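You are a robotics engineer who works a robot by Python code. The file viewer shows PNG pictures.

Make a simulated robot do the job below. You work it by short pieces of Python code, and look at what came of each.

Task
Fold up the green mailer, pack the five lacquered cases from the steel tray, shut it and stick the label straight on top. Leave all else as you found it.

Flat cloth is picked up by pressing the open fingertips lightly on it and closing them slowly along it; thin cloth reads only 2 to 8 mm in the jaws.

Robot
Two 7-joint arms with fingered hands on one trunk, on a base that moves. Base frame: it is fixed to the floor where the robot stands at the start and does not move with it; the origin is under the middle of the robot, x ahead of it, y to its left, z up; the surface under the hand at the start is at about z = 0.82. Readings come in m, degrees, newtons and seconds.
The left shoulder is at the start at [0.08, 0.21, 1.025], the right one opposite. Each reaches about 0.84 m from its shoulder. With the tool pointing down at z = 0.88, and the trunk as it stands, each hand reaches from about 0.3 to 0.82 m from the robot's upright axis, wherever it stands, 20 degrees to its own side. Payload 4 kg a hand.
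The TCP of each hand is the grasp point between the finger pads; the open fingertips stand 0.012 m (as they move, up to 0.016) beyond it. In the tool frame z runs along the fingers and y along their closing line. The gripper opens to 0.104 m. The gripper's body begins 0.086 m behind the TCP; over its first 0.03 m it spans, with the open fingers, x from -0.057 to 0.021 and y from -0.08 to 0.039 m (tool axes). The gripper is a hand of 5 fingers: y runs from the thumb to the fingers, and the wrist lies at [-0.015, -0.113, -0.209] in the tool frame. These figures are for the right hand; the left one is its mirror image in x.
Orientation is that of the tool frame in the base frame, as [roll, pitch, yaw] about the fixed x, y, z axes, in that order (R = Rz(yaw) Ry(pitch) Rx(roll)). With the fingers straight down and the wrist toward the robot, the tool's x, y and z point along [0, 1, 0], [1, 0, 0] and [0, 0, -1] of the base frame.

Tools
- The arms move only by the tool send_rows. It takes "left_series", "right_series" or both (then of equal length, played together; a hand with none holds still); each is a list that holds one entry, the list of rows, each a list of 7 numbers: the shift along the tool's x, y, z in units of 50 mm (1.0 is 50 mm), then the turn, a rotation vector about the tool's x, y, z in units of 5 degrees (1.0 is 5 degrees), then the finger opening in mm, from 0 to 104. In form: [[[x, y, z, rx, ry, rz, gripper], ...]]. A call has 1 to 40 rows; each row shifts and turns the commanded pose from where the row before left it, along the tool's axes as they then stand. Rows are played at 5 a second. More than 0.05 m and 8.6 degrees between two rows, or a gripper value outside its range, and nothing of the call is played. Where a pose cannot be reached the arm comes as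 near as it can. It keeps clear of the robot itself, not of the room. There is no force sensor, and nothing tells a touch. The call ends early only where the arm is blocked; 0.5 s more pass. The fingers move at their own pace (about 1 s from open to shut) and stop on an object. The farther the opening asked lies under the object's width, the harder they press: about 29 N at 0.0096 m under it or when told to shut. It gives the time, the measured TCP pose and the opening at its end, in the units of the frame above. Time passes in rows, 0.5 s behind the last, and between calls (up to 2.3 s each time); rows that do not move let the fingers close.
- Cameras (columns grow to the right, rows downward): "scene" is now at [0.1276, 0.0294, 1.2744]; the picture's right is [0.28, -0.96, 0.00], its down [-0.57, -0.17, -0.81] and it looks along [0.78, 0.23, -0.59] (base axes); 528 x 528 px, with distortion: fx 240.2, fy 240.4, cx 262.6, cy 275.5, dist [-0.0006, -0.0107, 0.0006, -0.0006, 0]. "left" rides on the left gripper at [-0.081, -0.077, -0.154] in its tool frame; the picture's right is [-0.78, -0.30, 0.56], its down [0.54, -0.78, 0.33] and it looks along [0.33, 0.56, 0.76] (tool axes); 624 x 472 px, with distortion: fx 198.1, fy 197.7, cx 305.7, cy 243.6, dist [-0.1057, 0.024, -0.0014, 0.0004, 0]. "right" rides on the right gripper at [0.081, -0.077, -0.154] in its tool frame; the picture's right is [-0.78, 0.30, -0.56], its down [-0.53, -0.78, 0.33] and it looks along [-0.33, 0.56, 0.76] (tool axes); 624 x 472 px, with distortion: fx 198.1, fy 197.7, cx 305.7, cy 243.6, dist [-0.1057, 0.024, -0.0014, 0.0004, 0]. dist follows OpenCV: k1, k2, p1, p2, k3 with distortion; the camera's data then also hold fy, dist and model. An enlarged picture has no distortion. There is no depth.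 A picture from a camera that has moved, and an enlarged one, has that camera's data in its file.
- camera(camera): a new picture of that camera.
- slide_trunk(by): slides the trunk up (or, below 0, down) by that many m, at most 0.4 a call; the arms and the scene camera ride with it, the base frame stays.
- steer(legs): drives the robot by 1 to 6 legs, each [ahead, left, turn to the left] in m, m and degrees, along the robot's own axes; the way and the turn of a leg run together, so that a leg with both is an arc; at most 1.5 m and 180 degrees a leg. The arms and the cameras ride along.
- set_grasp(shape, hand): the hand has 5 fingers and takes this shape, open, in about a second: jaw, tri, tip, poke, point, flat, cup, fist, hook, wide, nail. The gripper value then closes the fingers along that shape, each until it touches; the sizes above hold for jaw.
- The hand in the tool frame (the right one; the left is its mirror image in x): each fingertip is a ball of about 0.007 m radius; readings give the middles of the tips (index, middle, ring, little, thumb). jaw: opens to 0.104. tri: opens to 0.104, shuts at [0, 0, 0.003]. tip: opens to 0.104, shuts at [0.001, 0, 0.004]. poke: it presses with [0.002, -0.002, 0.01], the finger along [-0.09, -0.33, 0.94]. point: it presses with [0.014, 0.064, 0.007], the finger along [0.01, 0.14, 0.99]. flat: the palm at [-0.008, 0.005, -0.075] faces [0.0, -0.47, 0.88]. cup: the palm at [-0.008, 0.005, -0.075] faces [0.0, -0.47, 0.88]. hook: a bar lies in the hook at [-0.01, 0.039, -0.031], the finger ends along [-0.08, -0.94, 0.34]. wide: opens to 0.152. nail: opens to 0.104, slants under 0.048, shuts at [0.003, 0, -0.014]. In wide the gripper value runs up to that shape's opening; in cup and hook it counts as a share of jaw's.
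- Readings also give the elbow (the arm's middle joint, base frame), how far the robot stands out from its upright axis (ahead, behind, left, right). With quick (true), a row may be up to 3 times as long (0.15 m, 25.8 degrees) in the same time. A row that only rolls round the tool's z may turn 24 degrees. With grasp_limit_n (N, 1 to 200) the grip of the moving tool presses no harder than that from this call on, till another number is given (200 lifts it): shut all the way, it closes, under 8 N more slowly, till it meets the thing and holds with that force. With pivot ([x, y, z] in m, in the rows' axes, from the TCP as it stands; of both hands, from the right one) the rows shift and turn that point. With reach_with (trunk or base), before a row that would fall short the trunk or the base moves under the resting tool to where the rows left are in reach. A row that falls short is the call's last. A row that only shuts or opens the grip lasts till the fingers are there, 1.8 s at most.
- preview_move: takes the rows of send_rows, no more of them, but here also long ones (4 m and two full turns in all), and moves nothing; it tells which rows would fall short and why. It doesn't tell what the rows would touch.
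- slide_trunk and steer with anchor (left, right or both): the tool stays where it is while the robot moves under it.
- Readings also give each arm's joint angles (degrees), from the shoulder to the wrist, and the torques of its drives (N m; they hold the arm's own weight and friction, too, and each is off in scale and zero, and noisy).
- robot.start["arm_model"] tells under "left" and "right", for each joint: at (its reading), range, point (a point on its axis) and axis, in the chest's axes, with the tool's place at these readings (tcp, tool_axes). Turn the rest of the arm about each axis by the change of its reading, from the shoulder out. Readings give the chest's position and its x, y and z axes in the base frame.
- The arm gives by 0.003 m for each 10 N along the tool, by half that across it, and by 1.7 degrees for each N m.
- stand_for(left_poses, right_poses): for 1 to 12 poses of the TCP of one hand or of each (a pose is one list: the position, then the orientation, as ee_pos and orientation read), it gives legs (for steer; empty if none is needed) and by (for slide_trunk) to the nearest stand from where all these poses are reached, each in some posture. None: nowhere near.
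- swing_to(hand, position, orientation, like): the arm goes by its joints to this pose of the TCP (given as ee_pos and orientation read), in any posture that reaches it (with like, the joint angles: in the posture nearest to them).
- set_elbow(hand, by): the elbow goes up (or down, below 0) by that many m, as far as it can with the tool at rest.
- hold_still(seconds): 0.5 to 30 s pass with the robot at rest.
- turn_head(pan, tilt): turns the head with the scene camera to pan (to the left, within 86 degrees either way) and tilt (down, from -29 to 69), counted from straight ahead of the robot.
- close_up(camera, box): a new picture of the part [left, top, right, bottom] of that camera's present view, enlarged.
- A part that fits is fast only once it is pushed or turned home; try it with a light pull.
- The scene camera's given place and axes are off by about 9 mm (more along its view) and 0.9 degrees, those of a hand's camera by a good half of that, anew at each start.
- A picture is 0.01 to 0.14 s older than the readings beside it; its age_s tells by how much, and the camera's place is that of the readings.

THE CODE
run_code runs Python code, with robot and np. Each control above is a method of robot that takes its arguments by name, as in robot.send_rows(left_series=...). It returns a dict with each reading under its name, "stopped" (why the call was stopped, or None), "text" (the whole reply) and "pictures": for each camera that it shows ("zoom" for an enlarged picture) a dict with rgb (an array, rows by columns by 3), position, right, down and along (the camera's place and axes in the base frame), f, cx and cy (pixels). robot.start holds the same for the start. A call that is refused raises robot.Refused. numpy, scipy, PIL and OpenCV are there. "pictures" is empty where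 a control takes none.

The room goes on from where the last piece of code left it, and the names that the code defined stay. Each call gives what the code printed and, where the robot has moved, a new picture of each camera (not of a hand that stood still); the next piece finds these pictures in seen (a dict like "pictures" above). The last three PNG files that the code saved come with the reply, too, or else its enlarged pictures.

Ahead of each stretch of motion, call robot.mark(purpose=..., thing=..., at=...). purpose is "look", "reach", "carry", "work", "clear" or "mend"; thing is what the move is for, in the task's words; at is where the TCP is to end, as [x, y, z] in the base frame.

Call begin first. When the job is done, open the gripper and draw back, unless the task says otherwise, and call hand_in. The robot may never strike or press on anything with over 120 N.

Request:
begin()

```text
The code runs in /workdir/runs/start0.
time: 0.0
left_ee_pos: [0.4707, 0.3597, 0.9906]
left_orientation: [-179.8, 0.1, 90.0]
left_finger_gap: 0.1036
left_shape: jaw
left_fingertips: [[-0.0059, 0.0579, 0.0026], [0.0101, 0.0595, 0.0043], [0.0282, 0.0596, 0.0003], [0.0432, 0.0568, -0.0185], [-0.0001, -0.0586, 0.0016]]
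left_joint angles: [55.4, 76.5, -29.2, 97.5, 58.9, -115.4, 13.6]
left_joint torques: [0.24, 12.72, 2.08, -0.57, -0.28, 0.81, 0.01]
left_elbow: [0.2347, 0.4517, 0.9374]
right_ee_pos: [0.5926, -0.0168, 0.9601]
right_orientation: [-179.9, 0.1, 90.0]
right_finger_gap: 0.1035
right_shape: jaw
right_fingertips: [[0.0067, 0.0577, 0.0032], [-0.0107, 0.0586, 0.0036], [-0.0277, 0.0588, 0.0001], [-0.0425, 0.0564, -0.019], [-0.0005, -0.0592, 0.0019]]
right_joint angles: [-26.2, 72.1, 3.3, 73.2, -18.6, -109.4, 12.3]
right_joint torques: [1.08, 16.98, 1.59, 3.65, -0.34, 0.79, -0.07]
right_elbow: [0.3291, -0.0878, 0.9114]
trunk travel left (down, up): [-0.4, 0.44]
robot x, y, heading: [0.001, -0.0014, 0.0]
stands out: [0.669, 0.27, 0.524, 0.295]
chest position: [0.003, 0.0018, 1.0243]
chest axes: [[1.0, 0.0, -0.0029], [0.0, 1.0, -0.0014], [0.0029, 0.0014, 1.0]]
head pan, tilt: [16.3, 35.9]
at 0 s; pictures: scene, right, left
```

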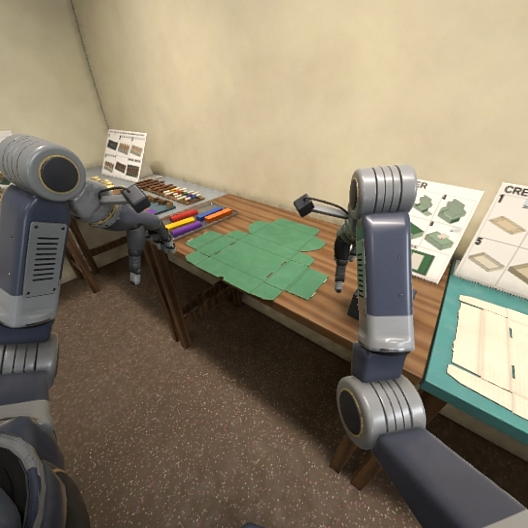

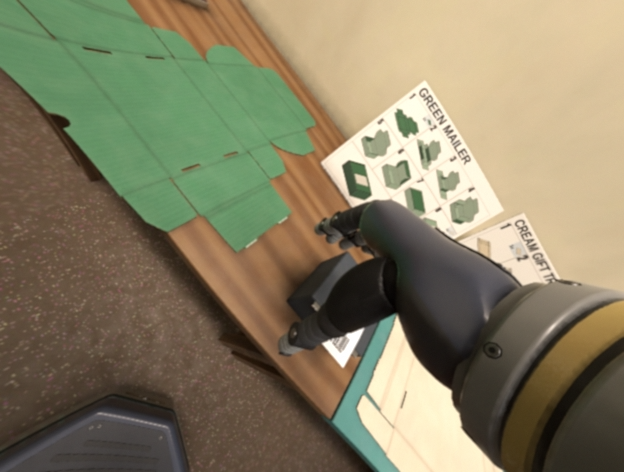

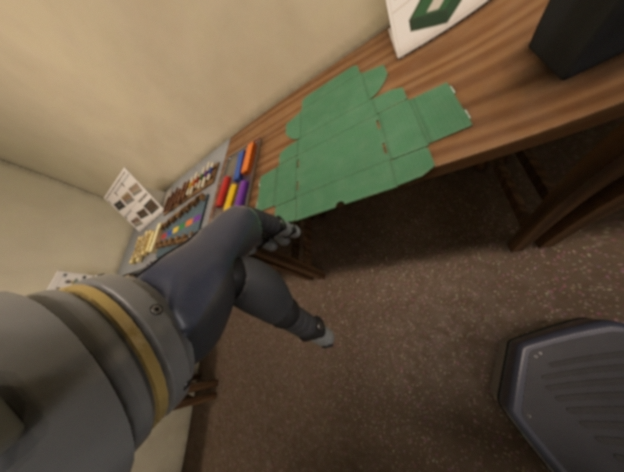

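```python
print(robot.start.keys())
import pprint
pprint.pprint(robot.start['arm_model'])
for k,v in robot.start['pictures'].items():
    print(k,{a:b for a,b in v.items() if a!='rgb'})
from PIL import Image
def save(name,p):
    Image.fromarray(np.asarray(p['rgb']).astype('uint8')).save(name)
r=robot.close_up(camera='right',box=[320,75,510,250]); save('a.png',r['pictures']['zoom'])
r=robot.close_up(camera='scene',box=[170,190,350,320]); save('b.png',r['pictures']['zoom'])
r=robot.close_up(camera='scene',box=[120,160,250,260]); save('c.png',r['pictures']['zoom'])
print(r['text'])
print({a:b for a,b in r['pictures']['zoom'].items() if a!='rgb'})
```

```text
dict_keys(['stopped', 'text', 'time', 'left_ee_pos', 'left_orientation', 'left_finger_gap', 'left_shape', 'left_fingertips', 'left_joint angles', 'left_joint torques', 'left_elbow', 'right_ee_pos', 'right_orientation', 'right_finger_gap', 'right_shape', 'right_fingertips', 'right_joint angles', 'right_joint torques', 'right_elbow', 'trunk travel left (down, up)', 'robot x, y, heading', 'stands out', 'chest position', 'chest axes', 'head pan, tilt', 'pictures', 'arm_model'])
{'left': {'at': [55.43, 76.55, -29.24, 97.47, 58.88, -115.42, 13.63],
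          'axis': [[-0.0029, -0.0014, 1.0],
                   [0.8235, -0.5674, 0.0016],
                   [-0.5525, -0.8012, 0.2299],
                   [0.6555, -0.588, -0.474],
                   [-0.4387, 0.2144, -0.8727],
                   [-0.1875, -0.9716, -0.1444],
                   [-0.6055, -0.0014, 0.7959]],
          'point': [[0.0769, 0.2084, 0.0706],
                    [0.0771, 0.2085, 0.0006],
                    [0.1268, 0.2806, -0.0201],
                    [0.2325, 0.4511, -0.0853],
                    [0.2623, 0.4149, 0.0008],
                    [0.3518, 0.3712, 0.1788],
                    [0.3942, 0.3713, 0.1231]],
          'range': [[-107.0, 107.0],
                    [-66.0, 124.0],
                    [-147.0, 147.0],
                    [2.0, 147.0],
                    [-164.0, 164.0],
                    [-115.0, 115.0],
                    [-172.0, 172.0]],
          'slides': [False, False, False, False, False, False, False],
          'tcp': [0.4663, 0.3566, -0.0299],
          'tool_axes': [[0.0, 1.0, 0.0018],
                        [1.0, 0.0, 0.0046],
                        [0.0046, 0.0018, -1.0]]},
 'right': {'at': [-26.25, 72.1, 3.34, 73.22, -18.64, -109.4, 12.31],
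           'axis': [[0.0029, 0.0014, -1.0],
                    [0.4423, -0.8969, 0.0],
                    [0.8543, 0.4213, -0.3043],
                    [0.4256, -0.9032, -0.0555],
                    [0.5322, 0.2002, 0.8226],
                    [0.1694, -0.9772, 0.1282],
                    [0.6057, 0.0006, -0.7957]],
           'point': [[0.0769, -0.2116, 0.07],
                     [0.0771, -0.2115, 0.0],
                     [0.1539, -0.1736, -0.0274],
                     [0.3274, -0.0867, -0.1103],
                     [0.3639, -0.0751, -0.02],
                     [0.4724, -0.0342, 0.1478],
                     [0.5148, -0.0342, 0.0921]],
           'range': [[-107.0, 107.0],
                     [-66.0, 124.0],
                     [-147.0, 147.0],
                     [2.0, 147.0],
                     [-164.0, 164.0],
                     [-115.0, 115.0],
                     [-172.0, 172.0]],
           'slides': [False, False, False, False, False, False, False],
           'tcp': [0.5869, -0.0191, -0.0609],
           'tool_axes': [[0.0002, 1.0, 0.0009],
                         [1.0, -0.0002, 0.0048],
                         [0.0048, 0.0009, -1.0]]}}
scene {'position': array([0.1276, 0.0294, 1.2744]), 'right': array([ 2.813e-01, -9.596e-01,  6.000e-04]), 'down': array([-0.5656, -0.1663, -0.8078]), 'along': array([ 0.7752,  0.2269, -0.5895]), 'f': 240.2, 'cx': 262.6, 'cy': 275.5, 'fy': 240.4, 'dist': array([-0.0006, -0.0107,  0.0006, -0.0006,  0.    ]), 'model': 'radial', 'age_s': 0.045}
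right {'position': array([0.5167, 0.0647, 1.1147]), 'right': array([ 0.2964, -0.776 ,  0.5567]), 'down': array([-0.7769, -0.535 , -0.3322]), 'along': array([ 0.5556, -0.3341, -0.7614]), 'f': 198.1, 'cx': 305.7, 'cy': 243.6, 'fy': 197.7, 'dist': array([-0.1057,  0.024 , -0.0014,  0.0004,  0.    ]), 'model': 'radial', 'age_s': 0.046}
left {'position': array([0.3956, 0.2793, 1.1452]), 'right': array([-0.2967, -0.7769, -0.5554]), 'down': array([-0.777 ,  0.5345, -0.3326]), 'along': array([ 0.5552,  0.3329, -0.7622]), 'f': 198.1, 'cx': 305.7, 'cy': 243.6, 'fy': 197.7, 'dist': array([-0.1057,  0.024 , -0.0014,  0.0004,  0.    ]), 'model': 'radial', 'age_s': 0.033}
4.04 times; it has an f, cx and cy of its own
{'position': array([0.1276, 0.0294, 1.2744]), 'right': array([ 2.813e-01, -9.596e-01,  6.000e-04]), 'down': array([-0.5656, -0.1663, -0.8078]), 'along': array([ 0.7752,  0.2269, -0.5895]), 'f': 971.5, 'cx': 578.8, 'cy': 529.7, 'age_s': 0.045}
at 0 s; pictures: a.png, b.png, c.png
```

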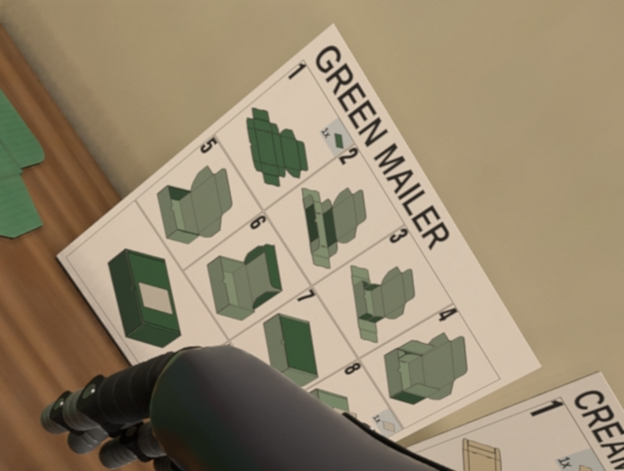

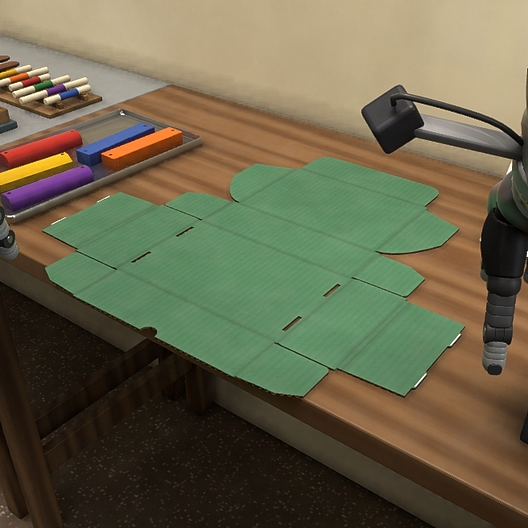

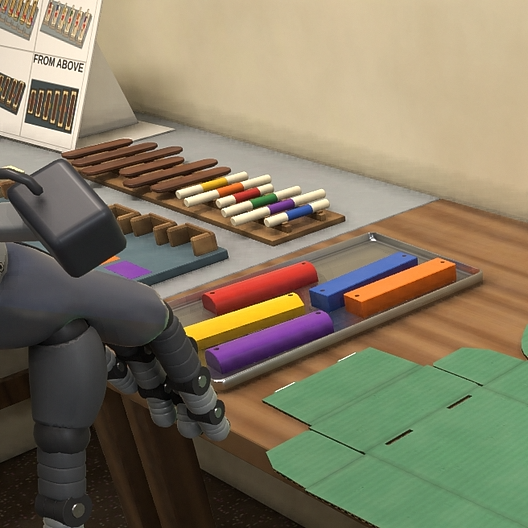

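```python
import cv2
def rot(name,p,ang,scale=1.6):
    im=np.asarray(p['rgb']).astype('uint8'); h,w=im.shape[:2]
    S=int(max(h,w)*scale*1.0)
    M=cv2.getRotationMatrix2D((w/2,h/2),ang,scale); M[0,2]+=S/2-w/2; M[1,2]+=S/2-h/2
    Image.fromarray(cv2.warpAffine(im,M,(S,S),flags=cv2.INTER_CUBIC)).save(name)
r=robot.close_up(camera='right',box=[380,95,480,175]); rot('a.png',r['pictures']['zoom'],55)
r=robot.close_up(camera='right',box=[410,150,510,230]); rot('b.png',r['pictures']['zoom'],55)
r=robot.close_up(camera='right',box=[335,120,435,210]); rot('c.png',r['pictures']['zoom'],55)
```

```text
at 0 s; pictures: a.png, b.png, c.png
```

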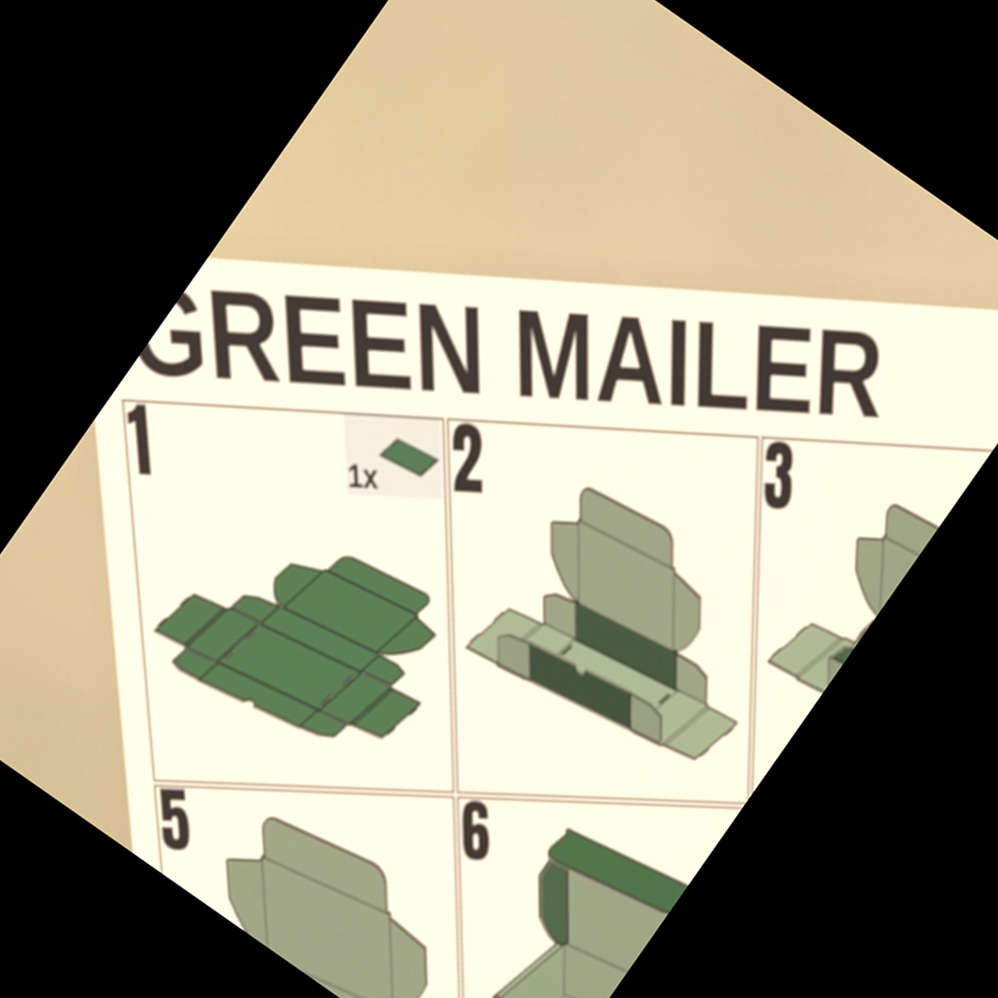

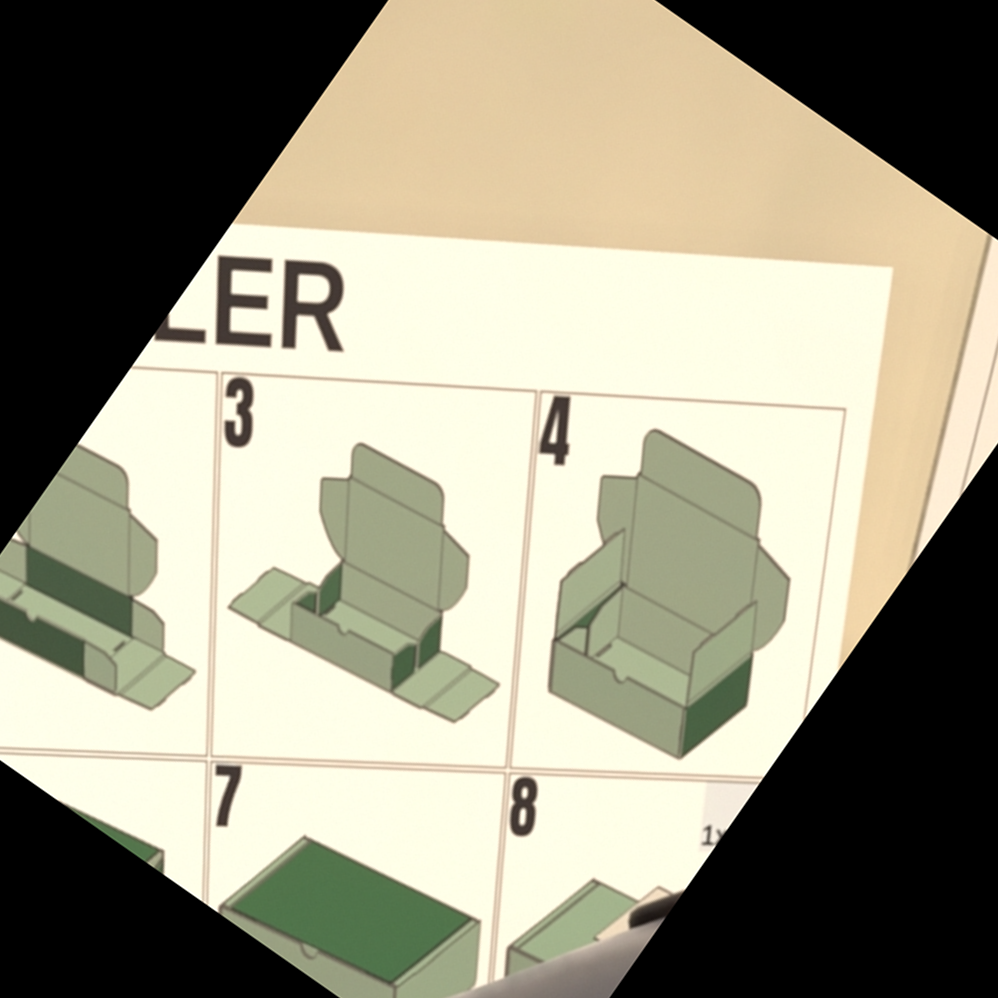

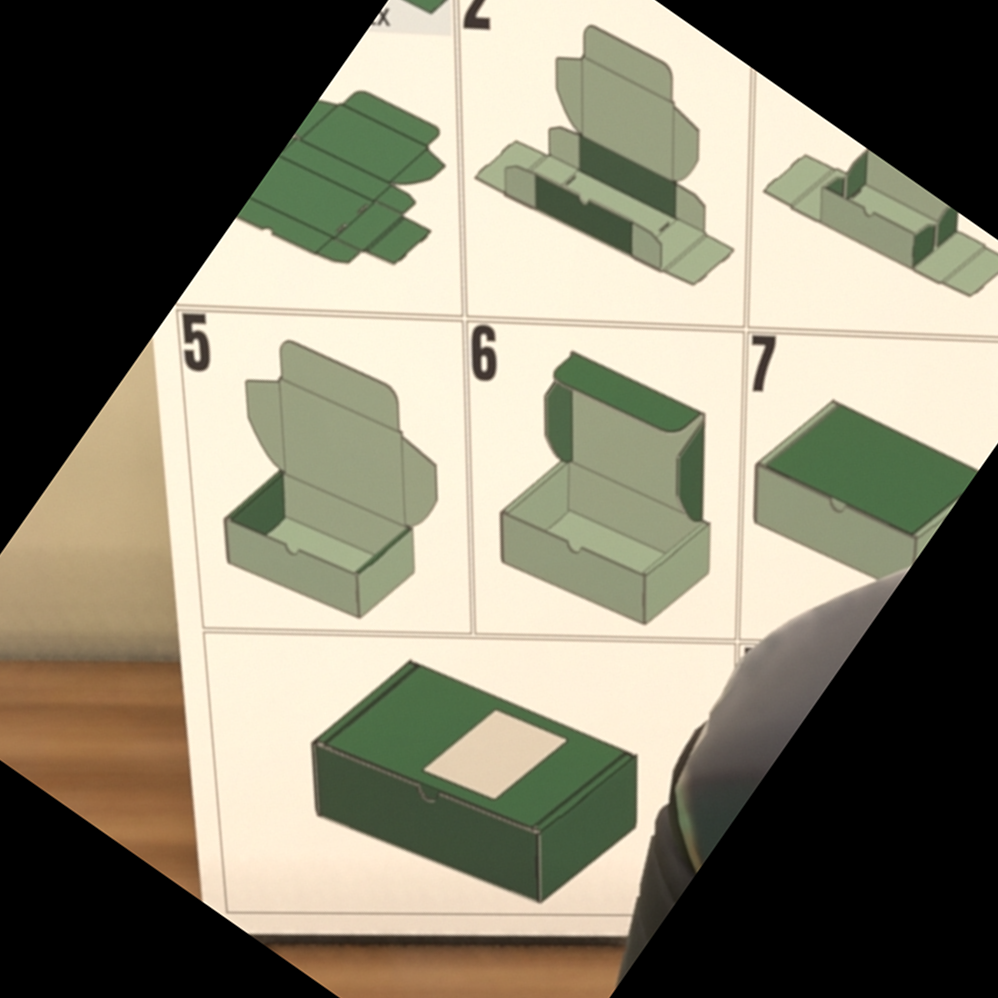

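```python
r=robot.close_up(camera='scene',box=[390,175,500,285]); save('a.png',r['pictures']['zoom'])
r=robot.close_up(camera='right',box=[260,230,420,390]); save('b.png',r['pictures']['zoom'])
r=robot.close_up(camera='left',box=[200,50,490,250]); save('c.png',r['pictures']['zoom'])
```

```text
at 0 s; pictures: a.png, b.png, c.png
```

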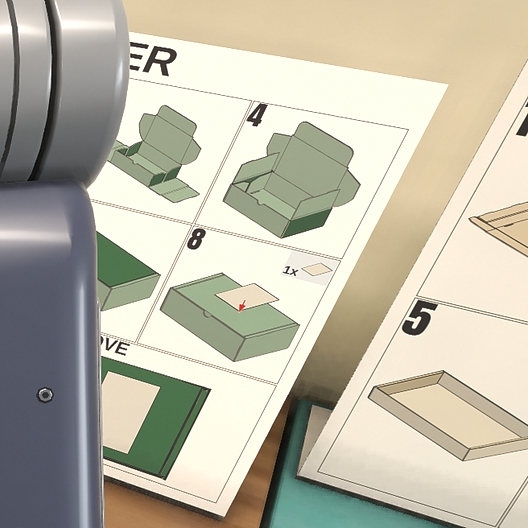

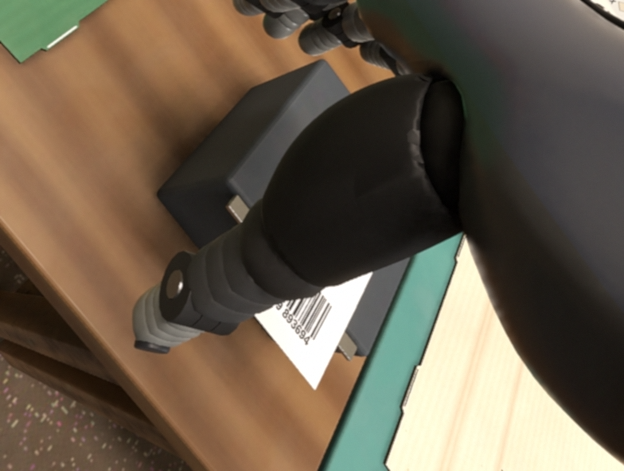

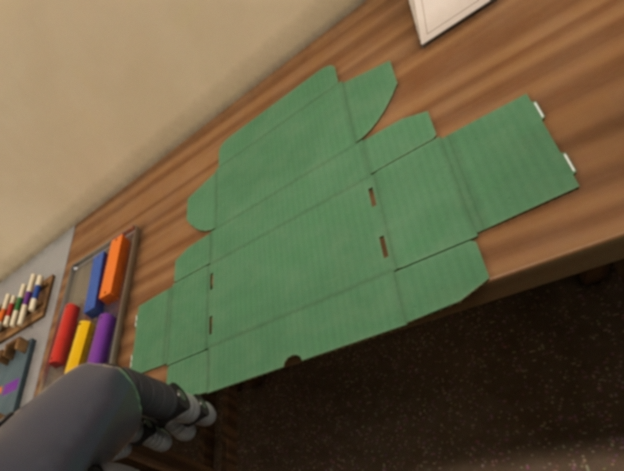

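```python
import numpy as np, cv2
from PIL import Image, ImageDraw
from scipy.spatial.transform import Rotation as Rot
np.set_printoptions(precision=4,suppress=True,linewidth=160)
def camR(p): 
    R=np.array([p['right'],p['down'],p['along']],float)
    U,S,Vt=np.linalg.svd(R); return U@Vt
def proj(p,X):
    X=np.atleast_2d(np.asarray(X,float)); c=(X-np.asarray(p['position']))@camR(p).T
    x=c[:,0]/c[:,2]; y=c[:,1]/c[:,2]
    if p.get('dist') is not None:
        k1,k2,p1,p2,k3=p['dist']; r2=x*x+y*y; k=1+k1*r2+k2*r2*r2+k3*r2**3
        x,y=x*k+2*p1*x*y+p2*(r2+2*x*x), y*k+p1*(r2+2*y*y)+2*p2*x*y
    uv=np.stack([p['f']*x+p['cx'],p.get('fy',p['f'])*y+p['cy']],1)
    uv[c[:,2]<=0]=-1e4
    return uv
def ray(p,u,v):
    x=(u-p['cx'])/p['f']; y=(v-p['cy'])/p.get('fy',p['f'])
    if p.get('dist') is not None:
        K=np.array([[p['f'],0,p['cx']],[0,p.get('fy',p['f']),p['cy']],[0,0,1]])
        x,y=cv2.undistortPointsIter(np.array([[[u,v]]],float),K,np.array(p['dist'],float),None,None,(3,100,1e-9))[0,0]
    d=camR(p).T@np.array([x,y,1.]); return np.asarray(p['position'],float),d/np.linalg.norm(d)
def onz(p,u,v,z):
    o,d=ray(p,u,v); return o+d*(z-o[2])/d[2]
def tri(*rays):
    A=np.zeros((3,3)); b=np.zeros(3)
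    for o,d in rays:
        M=np.eye(3)-np.outer(d,d); A+=M; b+=M@o
    X=np.linalg.solve(A,b); return X,[np.linalg.norm(np.cross(X-o,d)) for o,d in rays]
def ortho(p,org,ex,ey,w,h,res):
    # image: right = ex, up = ey, org = lower-left
    W=int(w/res);H=int(h/res)
    ii,jj=np.meshgrid(np.arange(W),np.arange(H))
    P=np.asarray(org)+np.outer(((ii+.5)*res).ravel(),ex)+np.outer(((H-jj-.5)*res).ravel(),ey)
    uv=proj(p,P).astype('float32')
    return cv2.remap(np.asarray(p['rgb']).astype('uint8'),uv[:,0].reshape(H,W),uv[:,1].reshape(H,W),cv2.INTER_CUBIC)
def zoom(cam,box): return robot.close_up(camera=cam,box=[int(b) for b in box])['pictures']['zoom']
def savez(name,p,s=2):
    im=np.asarray(p['rgb'] if isinstance(p,dict) else p).astype('uint8')
    Image.fromarray(cv2.resize(im,None,fx=s,fy=s,interpolation=cv2.INTER_CUBIC)).save(name)
S0=robot.start['pictures']
zS=zoom('scene',[178,180,338,340]); zR=zoom('right',[0,0,340,260]); zL=zoom('left',[240,50,490,240])
savez('a.png',zS);savez('b.png',zR);savez('c.png',zL)
```

```text
at 0 s; pictures: a.png, b.png, c.png
```

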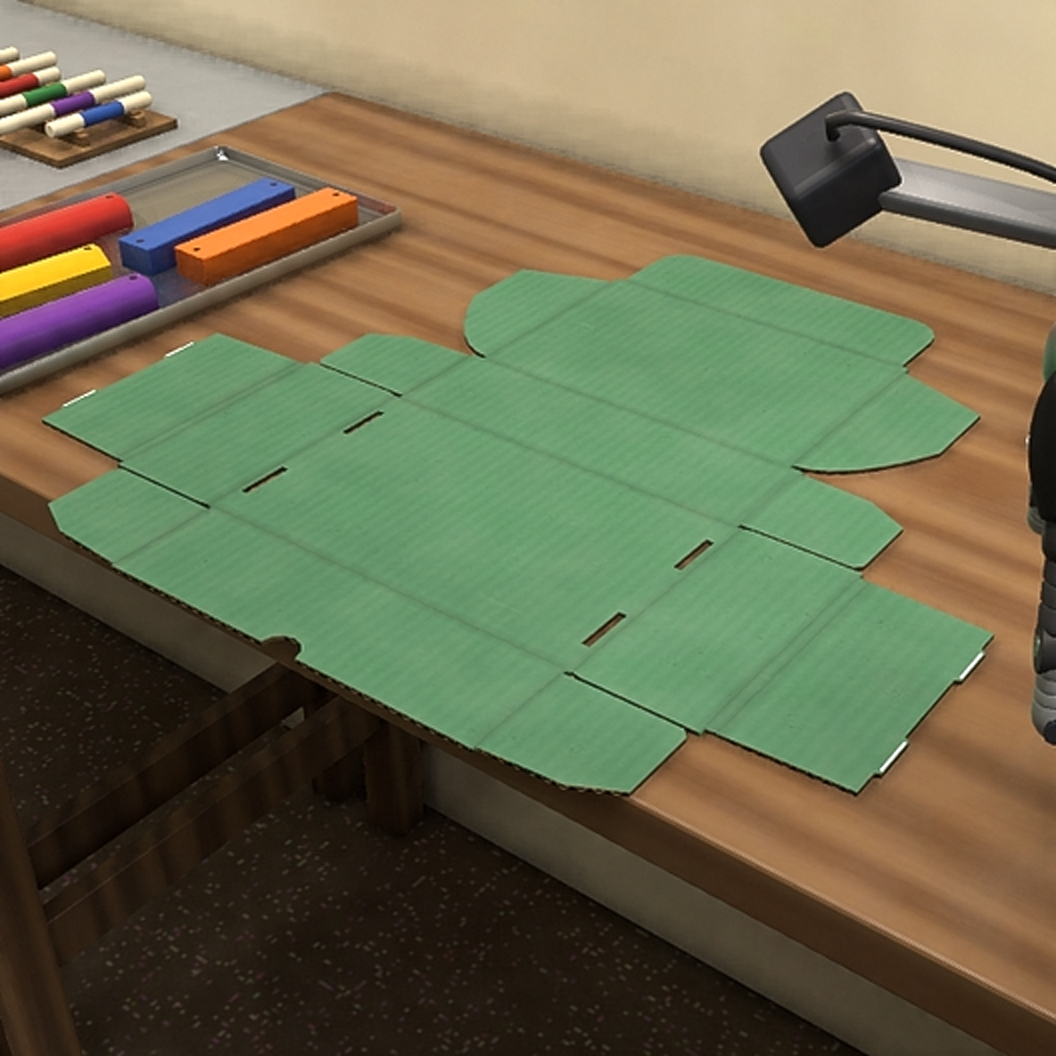

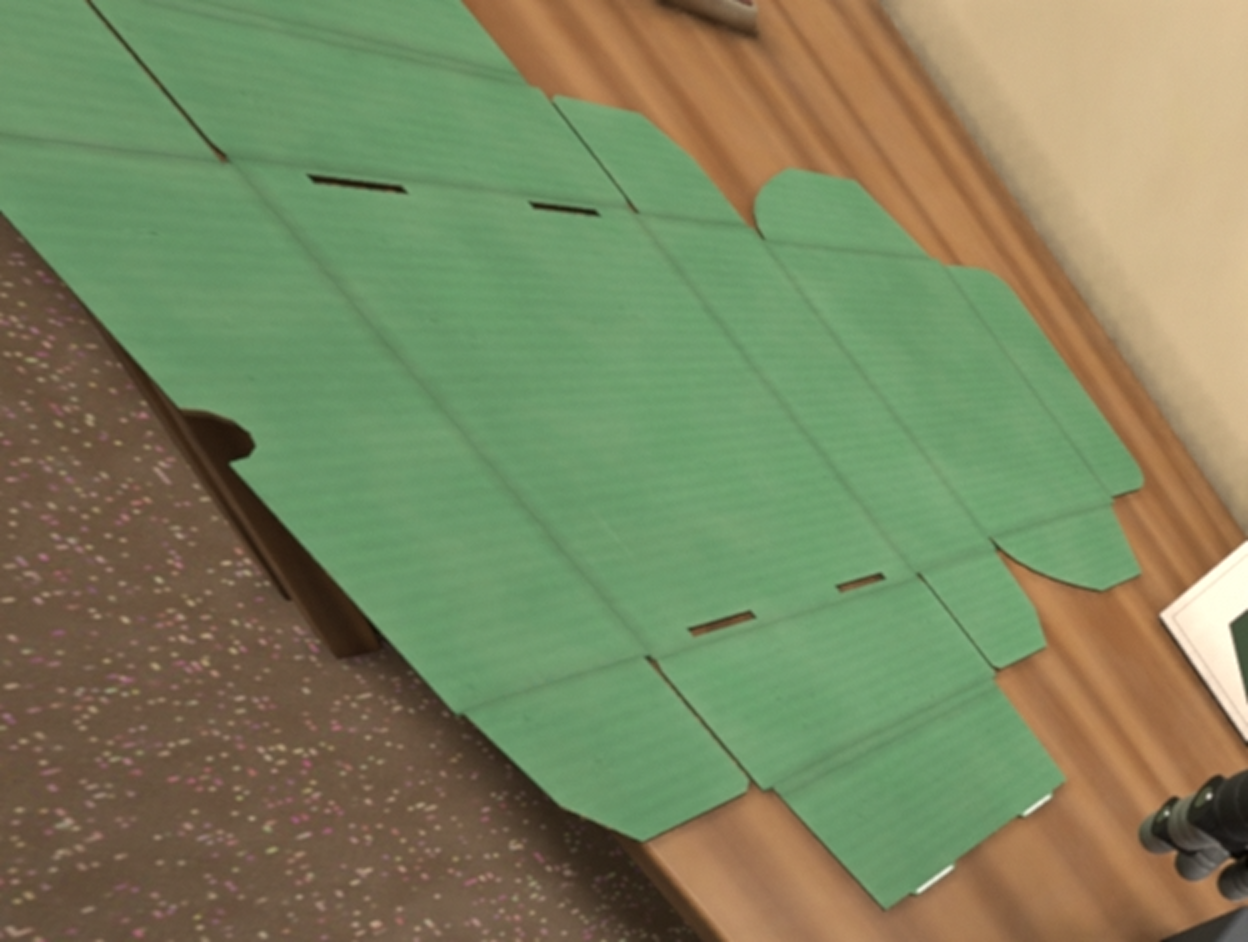

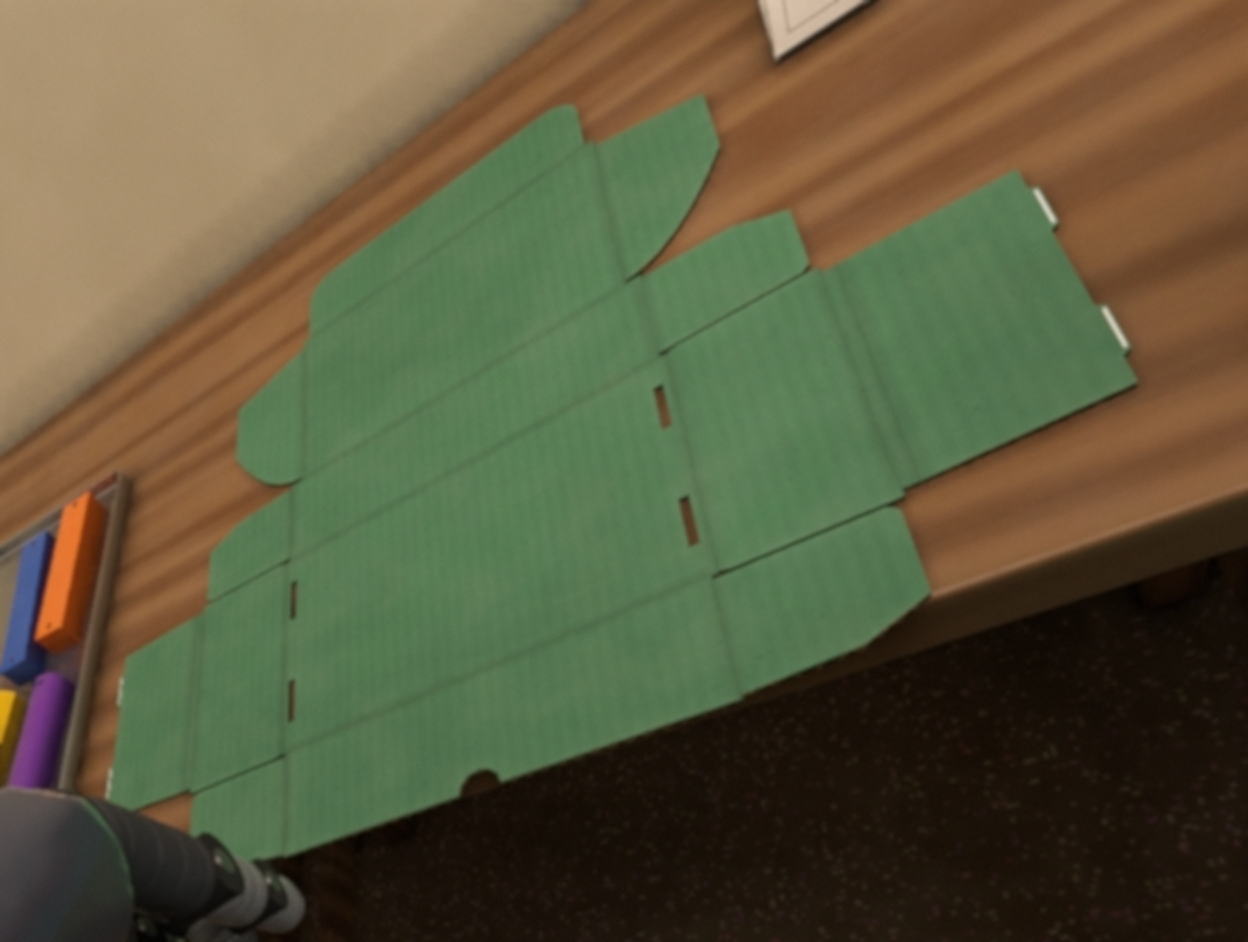

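```python
pts={ # scene, right, left (2x pixel)
'FR':((569,674),(650,657),(714,576)),
'BR':((740,527),(918,574),(662,353)),
'FL':((209,507),(227,160),(284,757)),
'BL':((400,395),(637,212),(288,561)),
'slotRF':((604,628),(722,622),(688,521)),
'slotRB':((694,554),(861,582),(662,406)),
'slotLF':((265,479),(357,184),(292,701)),
'slotLB':((364,422),(564,208),(294,599)),
'innerRF':((858,792),(886,908),(1137,383)),
'innerRB':((993,636),(1065,780),(1018,171)),
'dustR':((979,417),(1140,574),(704,96)),
}
def h(p): return ((p[0]+.5)/2-.5,(p[1]+.5)/2-.5)
for k,(a,b,c) in pts.items():
    rs=[ray(zS,*h(a)),ray(zR,*h(b)),ray(zL,*h(c))]
    X,e=tri(*rs); X2,e2=tri(*rs[1:])
    print(k,X,np.round(e,4),X2,np.round(e2,4), onz(zS,*h(a),0.823)[:2],onz(zR,*h(b),0.823)[:2],onz(zL,*h(c),0.823)[:2])
```

```text
FR [0.6891 0.1856 0.8195] [0.0048 0.0037 0.0035] [0.693  0.1843 0.8115] [0.0012 0.0012] [0.6901 0.1887] [0.6876 0.1804] [0.6813 0.1874]
BR [0.8327 0.1306 0.8217] [0.007  0.0062 0.0064] [0.8456 0.1266 0.8083] [0.0036 0.0036] [0.8386 0.1368] [0.8348 0.1249] [0.8204 0.1337]
FL [0.7706 0.4062 0.8235] [0.0077 0.0042 0.0066] [0.7724 0.4041 0.8197] [0.0038 0.0038] [0.7773 0.4167] [0.7744 0.4043] [0.763 0.401]
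BL [0.918  0.3524 0.8228] [0.0093 0.0057 0.0081] [0.9238 0.3508 0.8161] [0.0049 0.0049] [0.9278 0.3639] [0.9225 0.3488] [0.9038 0.3478]
slotRF [0.7249 0.1775 0.8216] [0.0059 0.0045 0.0046] [0.7308 0.1758 0.8116] [0.0019 0.0019] [0.7299 0.1825] [0.7249 0.1726] [0.7169 0.1791]
slotRB [0.8002 0.1487 0.8216] [0.0069 0.0056 0.0058] [0.8106 0.1456 0.8092] [0.0029 0.0029] [0.8061 0.1546] [0.8011 0.1431] [0.7893 0.1512]
slotLF [0.8014 0.3873 0.8259] [0.0081 0.0044 0.0067] [0.8041 0.3854 0.8213] [0.0038 0.0038] [0.8131 0.4002] [0.8076 0.3876] [0.796  0.3832]
slotLB [0.8765 0.3592 0.826 ] [0.0084 0.0051 0.0074] [0.8809 0.3575 0.8205] [0.0045 0.0045] [0.8899 0.3721] [0.8848 0.3593] [0.8692 0.3553]
innerRF [0.6446 0.0454 0.8186] [0.0052 0.0059 0.0047] [0.652  0.0385 0.8017] [0.0009 0.0009] [0.6459 0.0483] [0.6419 0.0399] [0.637  0.0536]
innerRB [ 0.7725 -0.0035  0.8207] [0.0061 0.0075 0.0066] [ 0.7947 -0.018   0.7953] [0.0017 0.0017] [0.7765 0.001 ] [ 0.7725 -0.0106] [0.7609 0.0058]
dustR [0.9829 0.0178 0.8253] [0.0081 0.0093 0.0095] [1.0196 0.0041 0.8007] [0.0058 0.0058] [0.9988 0.024 ] [0.9942 0.0082] [0.9683 0.0248]
at 0 s; pictures: none, as the robot has not moved
```

```python
z1=zoom('scene',[270,235,358,323]); savez('a.png',z1)
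z2=zoom('scene',[110,205,198,293]); savez('b.png',z2)
z3=zoom('scene',[160,170,248,258]); savez('c.png',z3)
```

```text
at 0 s; pictures: a.png, b.png, c.png
```

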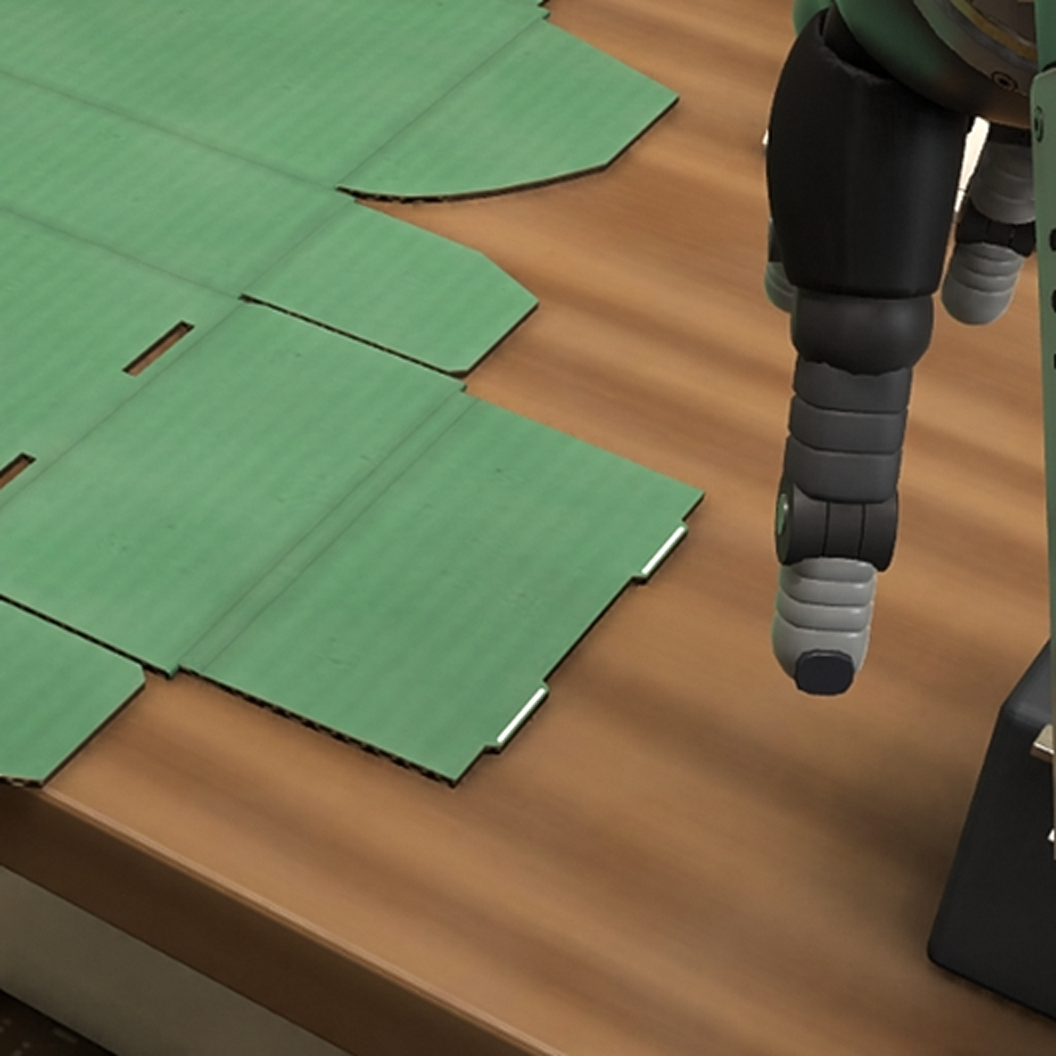

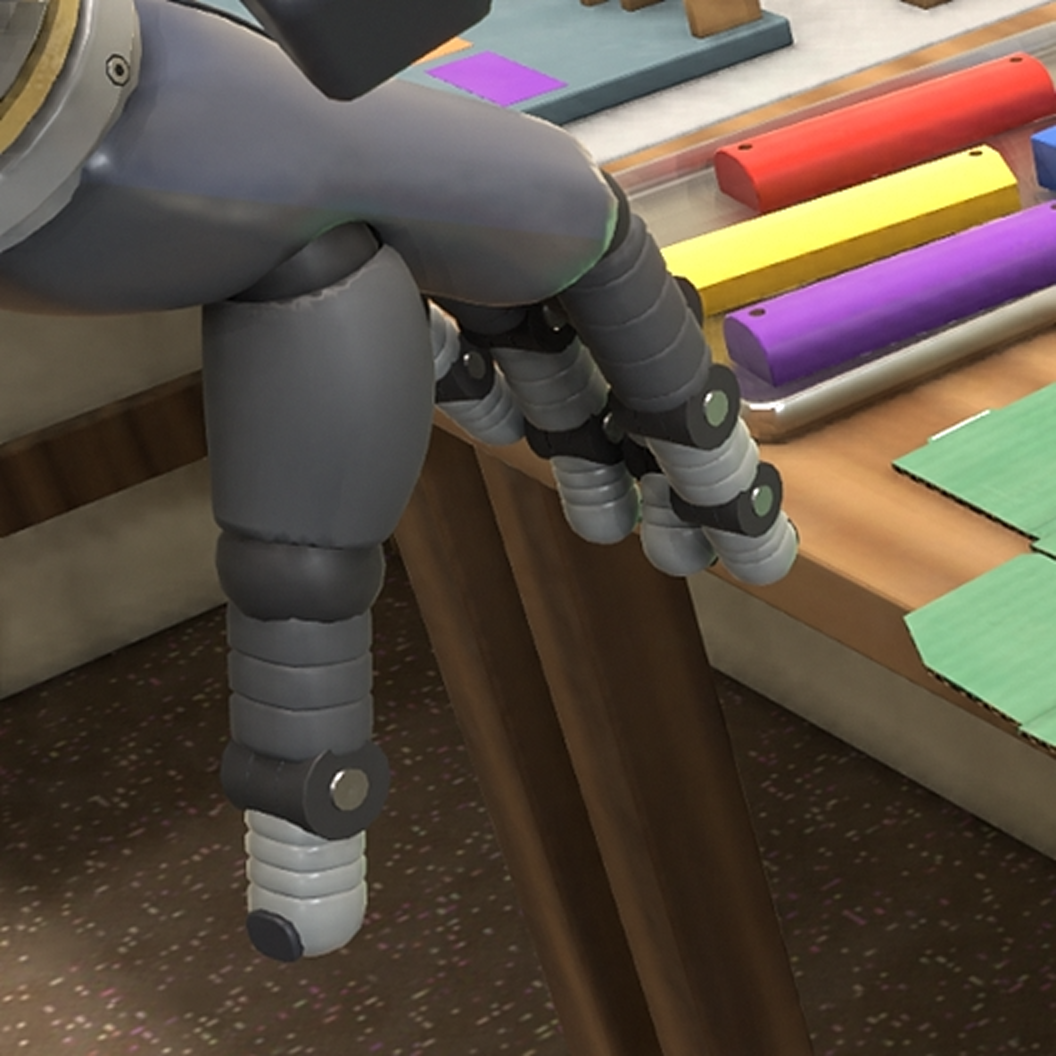

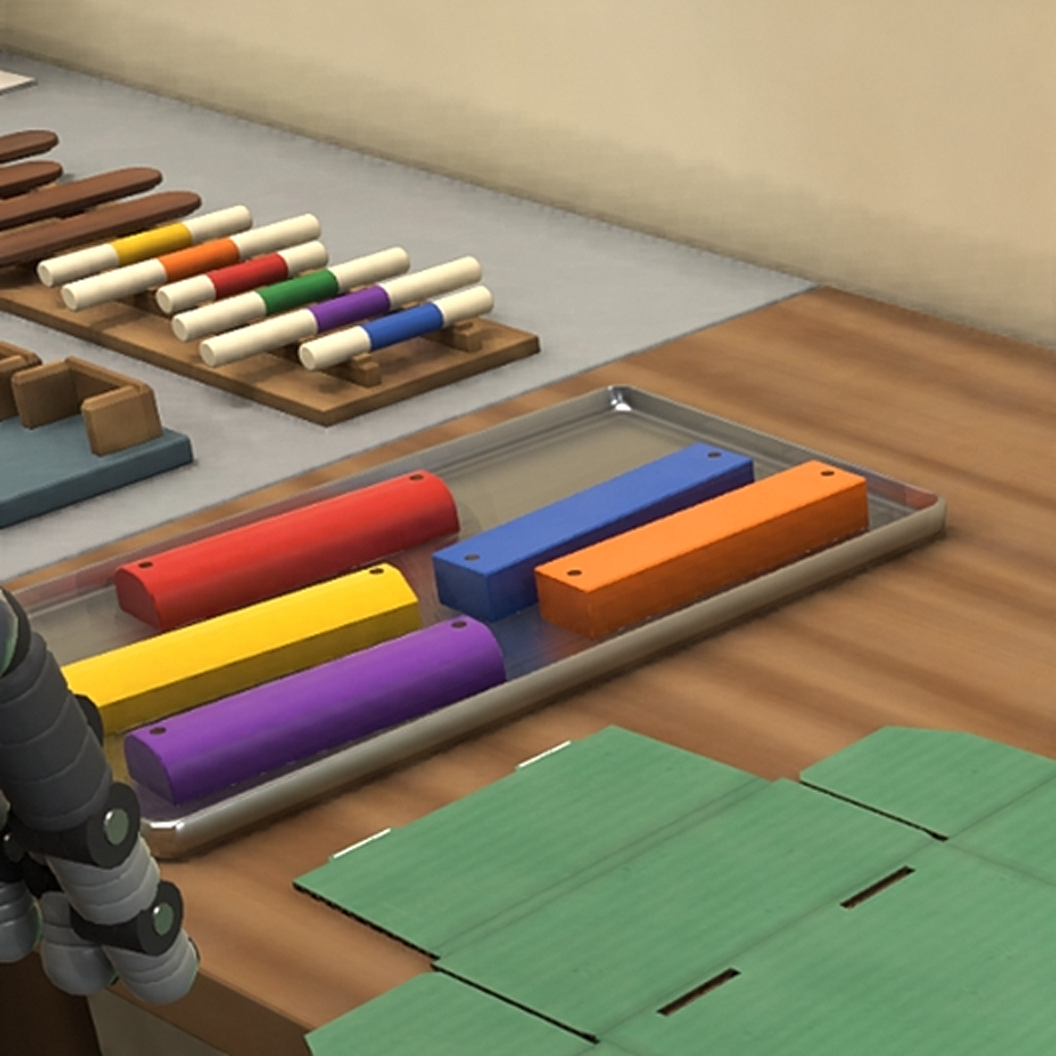

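```python
from scipy.optimize import least_squares
def corr(p,c):
    # c: 3 shift (camera axes), 3 rotvec (camera axes)
    q=dict(p); R=camR(p); q['position']=np.asarray(p['position'])+R.T@c[:3]
    R2=(R.T@Rot.from_rotvec(c[3:]).as_matrix()).T
    q['right'],q['down'],q['along']=R2; return q
names=list(pts)
def toolT(r,hand):
    return np.array(r[hand+'_ee_pos']),Rot.from_euler('xyz',r[hand+'_orientation'],degrees=True).as_matrix()
def tipsW(r,hand):
    p,R=toolT(r,hand); return p+np.array(r[hand+'_fingertips'])@R.T
st=robot.start
tipobs=[(z1,0,(823,652),tipsW(st,'right')[4]),(z2,0,(308,912),tipsW(st,'left')[4]),(z2,0,(758,548),tipsW(st,'left')[0]),(z2,0,(680,538),tipsW(st,'left')[1]),(z2,0,(600,506),tipsW(st,'left')[2])]
for p,ci,uv,X in tipobs: print(proj(p,X)*2+.5,uv)
def resid(x):
    C=x[:18].reshape(3,6); z0=x[18]; P=x[19:].reshape(-1,2); out=[]
    cams=[corr(zS,C[0]),corr(zR,C[1]),corr(zL,C[2])]
    for i,k in enumerate(names):
        for j in range(3):
            out+=list((proj(cams[j],[*P[i],z0])[0]-h(pts[k][j]))/0.8)
    for p,ci,uv,X in tipobs: out+=list((proj(corr(p,C[ci]),X)[0]-h(uv))/5)
    out+=list(C[0]/np.array([.005,.005,.008,.009,.009,.009]))
    for j in (1,2): out+=list(C[j]/np.array([.003,.003,.005,.006,.006,.006]))
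    return np.array(out)
x0=np.concatenate([np.zeros(18),[0.822]]+[onz(zR,*h(pts[k][1]),.822)[:2] for k in names])
s=least_squares(resid,x0); print(s.cost); C0=s.x[:18].reshape(3,6); print(C0, s.x[18], np.sqrt(np.diag(np.linalg.inv(s.jac.T@s.jac)))[:21])
P=dict(zip(names,s.x[19:].reshape(-1,2)))
ctr=(P['FR']+P['FL']+P['BR']+P['BL'])/4; l=(P['FL']+P['BL']-P['FR']-P['BR']); l/=np.linalg.norm(l); a=np.array([l[1],-l[0]])
print(ctr,np.degrees(np.arctan2(a[1],a[0])))
for k in names: print(k,np.round([(P[k]-ctr)@a,(P[k]-ctr)@l],4))
z0=s.x[18]
ex=np.array([*(-l),0]);ey=np.array([*a,0]); 
o=np.array([*ctr,z0])-0.6*ex-0.25*ey
Image.fromarray(ortho(corr(S0['scene'],C0[0]),o,ex,ey,1.3,0.8,0.001)).save('a.png')
Image.fromarray(ortho(corr(S0['right'],C0[1]),o,ex,ey,1.3,0.8,0.001)).save('b.png')
Image.fromarray(ortho(corr(S0['left'],C0[2]),o,ex,ey,1.3,0.8,0.001)).save('c.png')
```

```text
[[843.3657 683.965 ]] (823, 652)
[[360.6006 936.8212]] (308, 912)
[[797.6387 591.2912]] (758, 548)
[[731.9938 582.8857]] (680, 538)
[[646.9133 551.6299]] (600, 506)
14.337765859912384
[[-0.0025  0.0008  0.005  -0.0108  0.0146  0.001 ]
 [-0.0034 -0.0002  0.0082 -0.0018 -0.0043 -0.0047]
 [ 0.0005  0.0002 -0.0082 -0.0005  0.0016 -0.0048]] 0.8168051177692902 [0.0025 0.002  0.0022 0.0037 0.0041 0.0028 0.0016 0.0021 0.0031 0.0038 0.0038 0.0037 0.0021 0.0014 0.0028 0.0033 0.0038 0.0034 0.0039 0.0045 0.0016]
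[0.8027 0.2636] -20.964860690174042
FR [-0.0775 -0.1191]
BR [ 0.0775 -0.1183]
FL [-0.0779  0.1181]
BL [0.0779 0.1193]
slotRF [-0.0399 -0.1131]
slotRB [ 0.0406 -0.1131]
slotLF [-0.0408  0.1143]
slotLB [0.04   0.1149]
innerRF [-0.0693 -0.2652]
innerRB [ 0.0688 -0.265 ]
dustR [ 0.2639 -0.1685]
at 0 s; pictures: a.png, b.png, c.png
```

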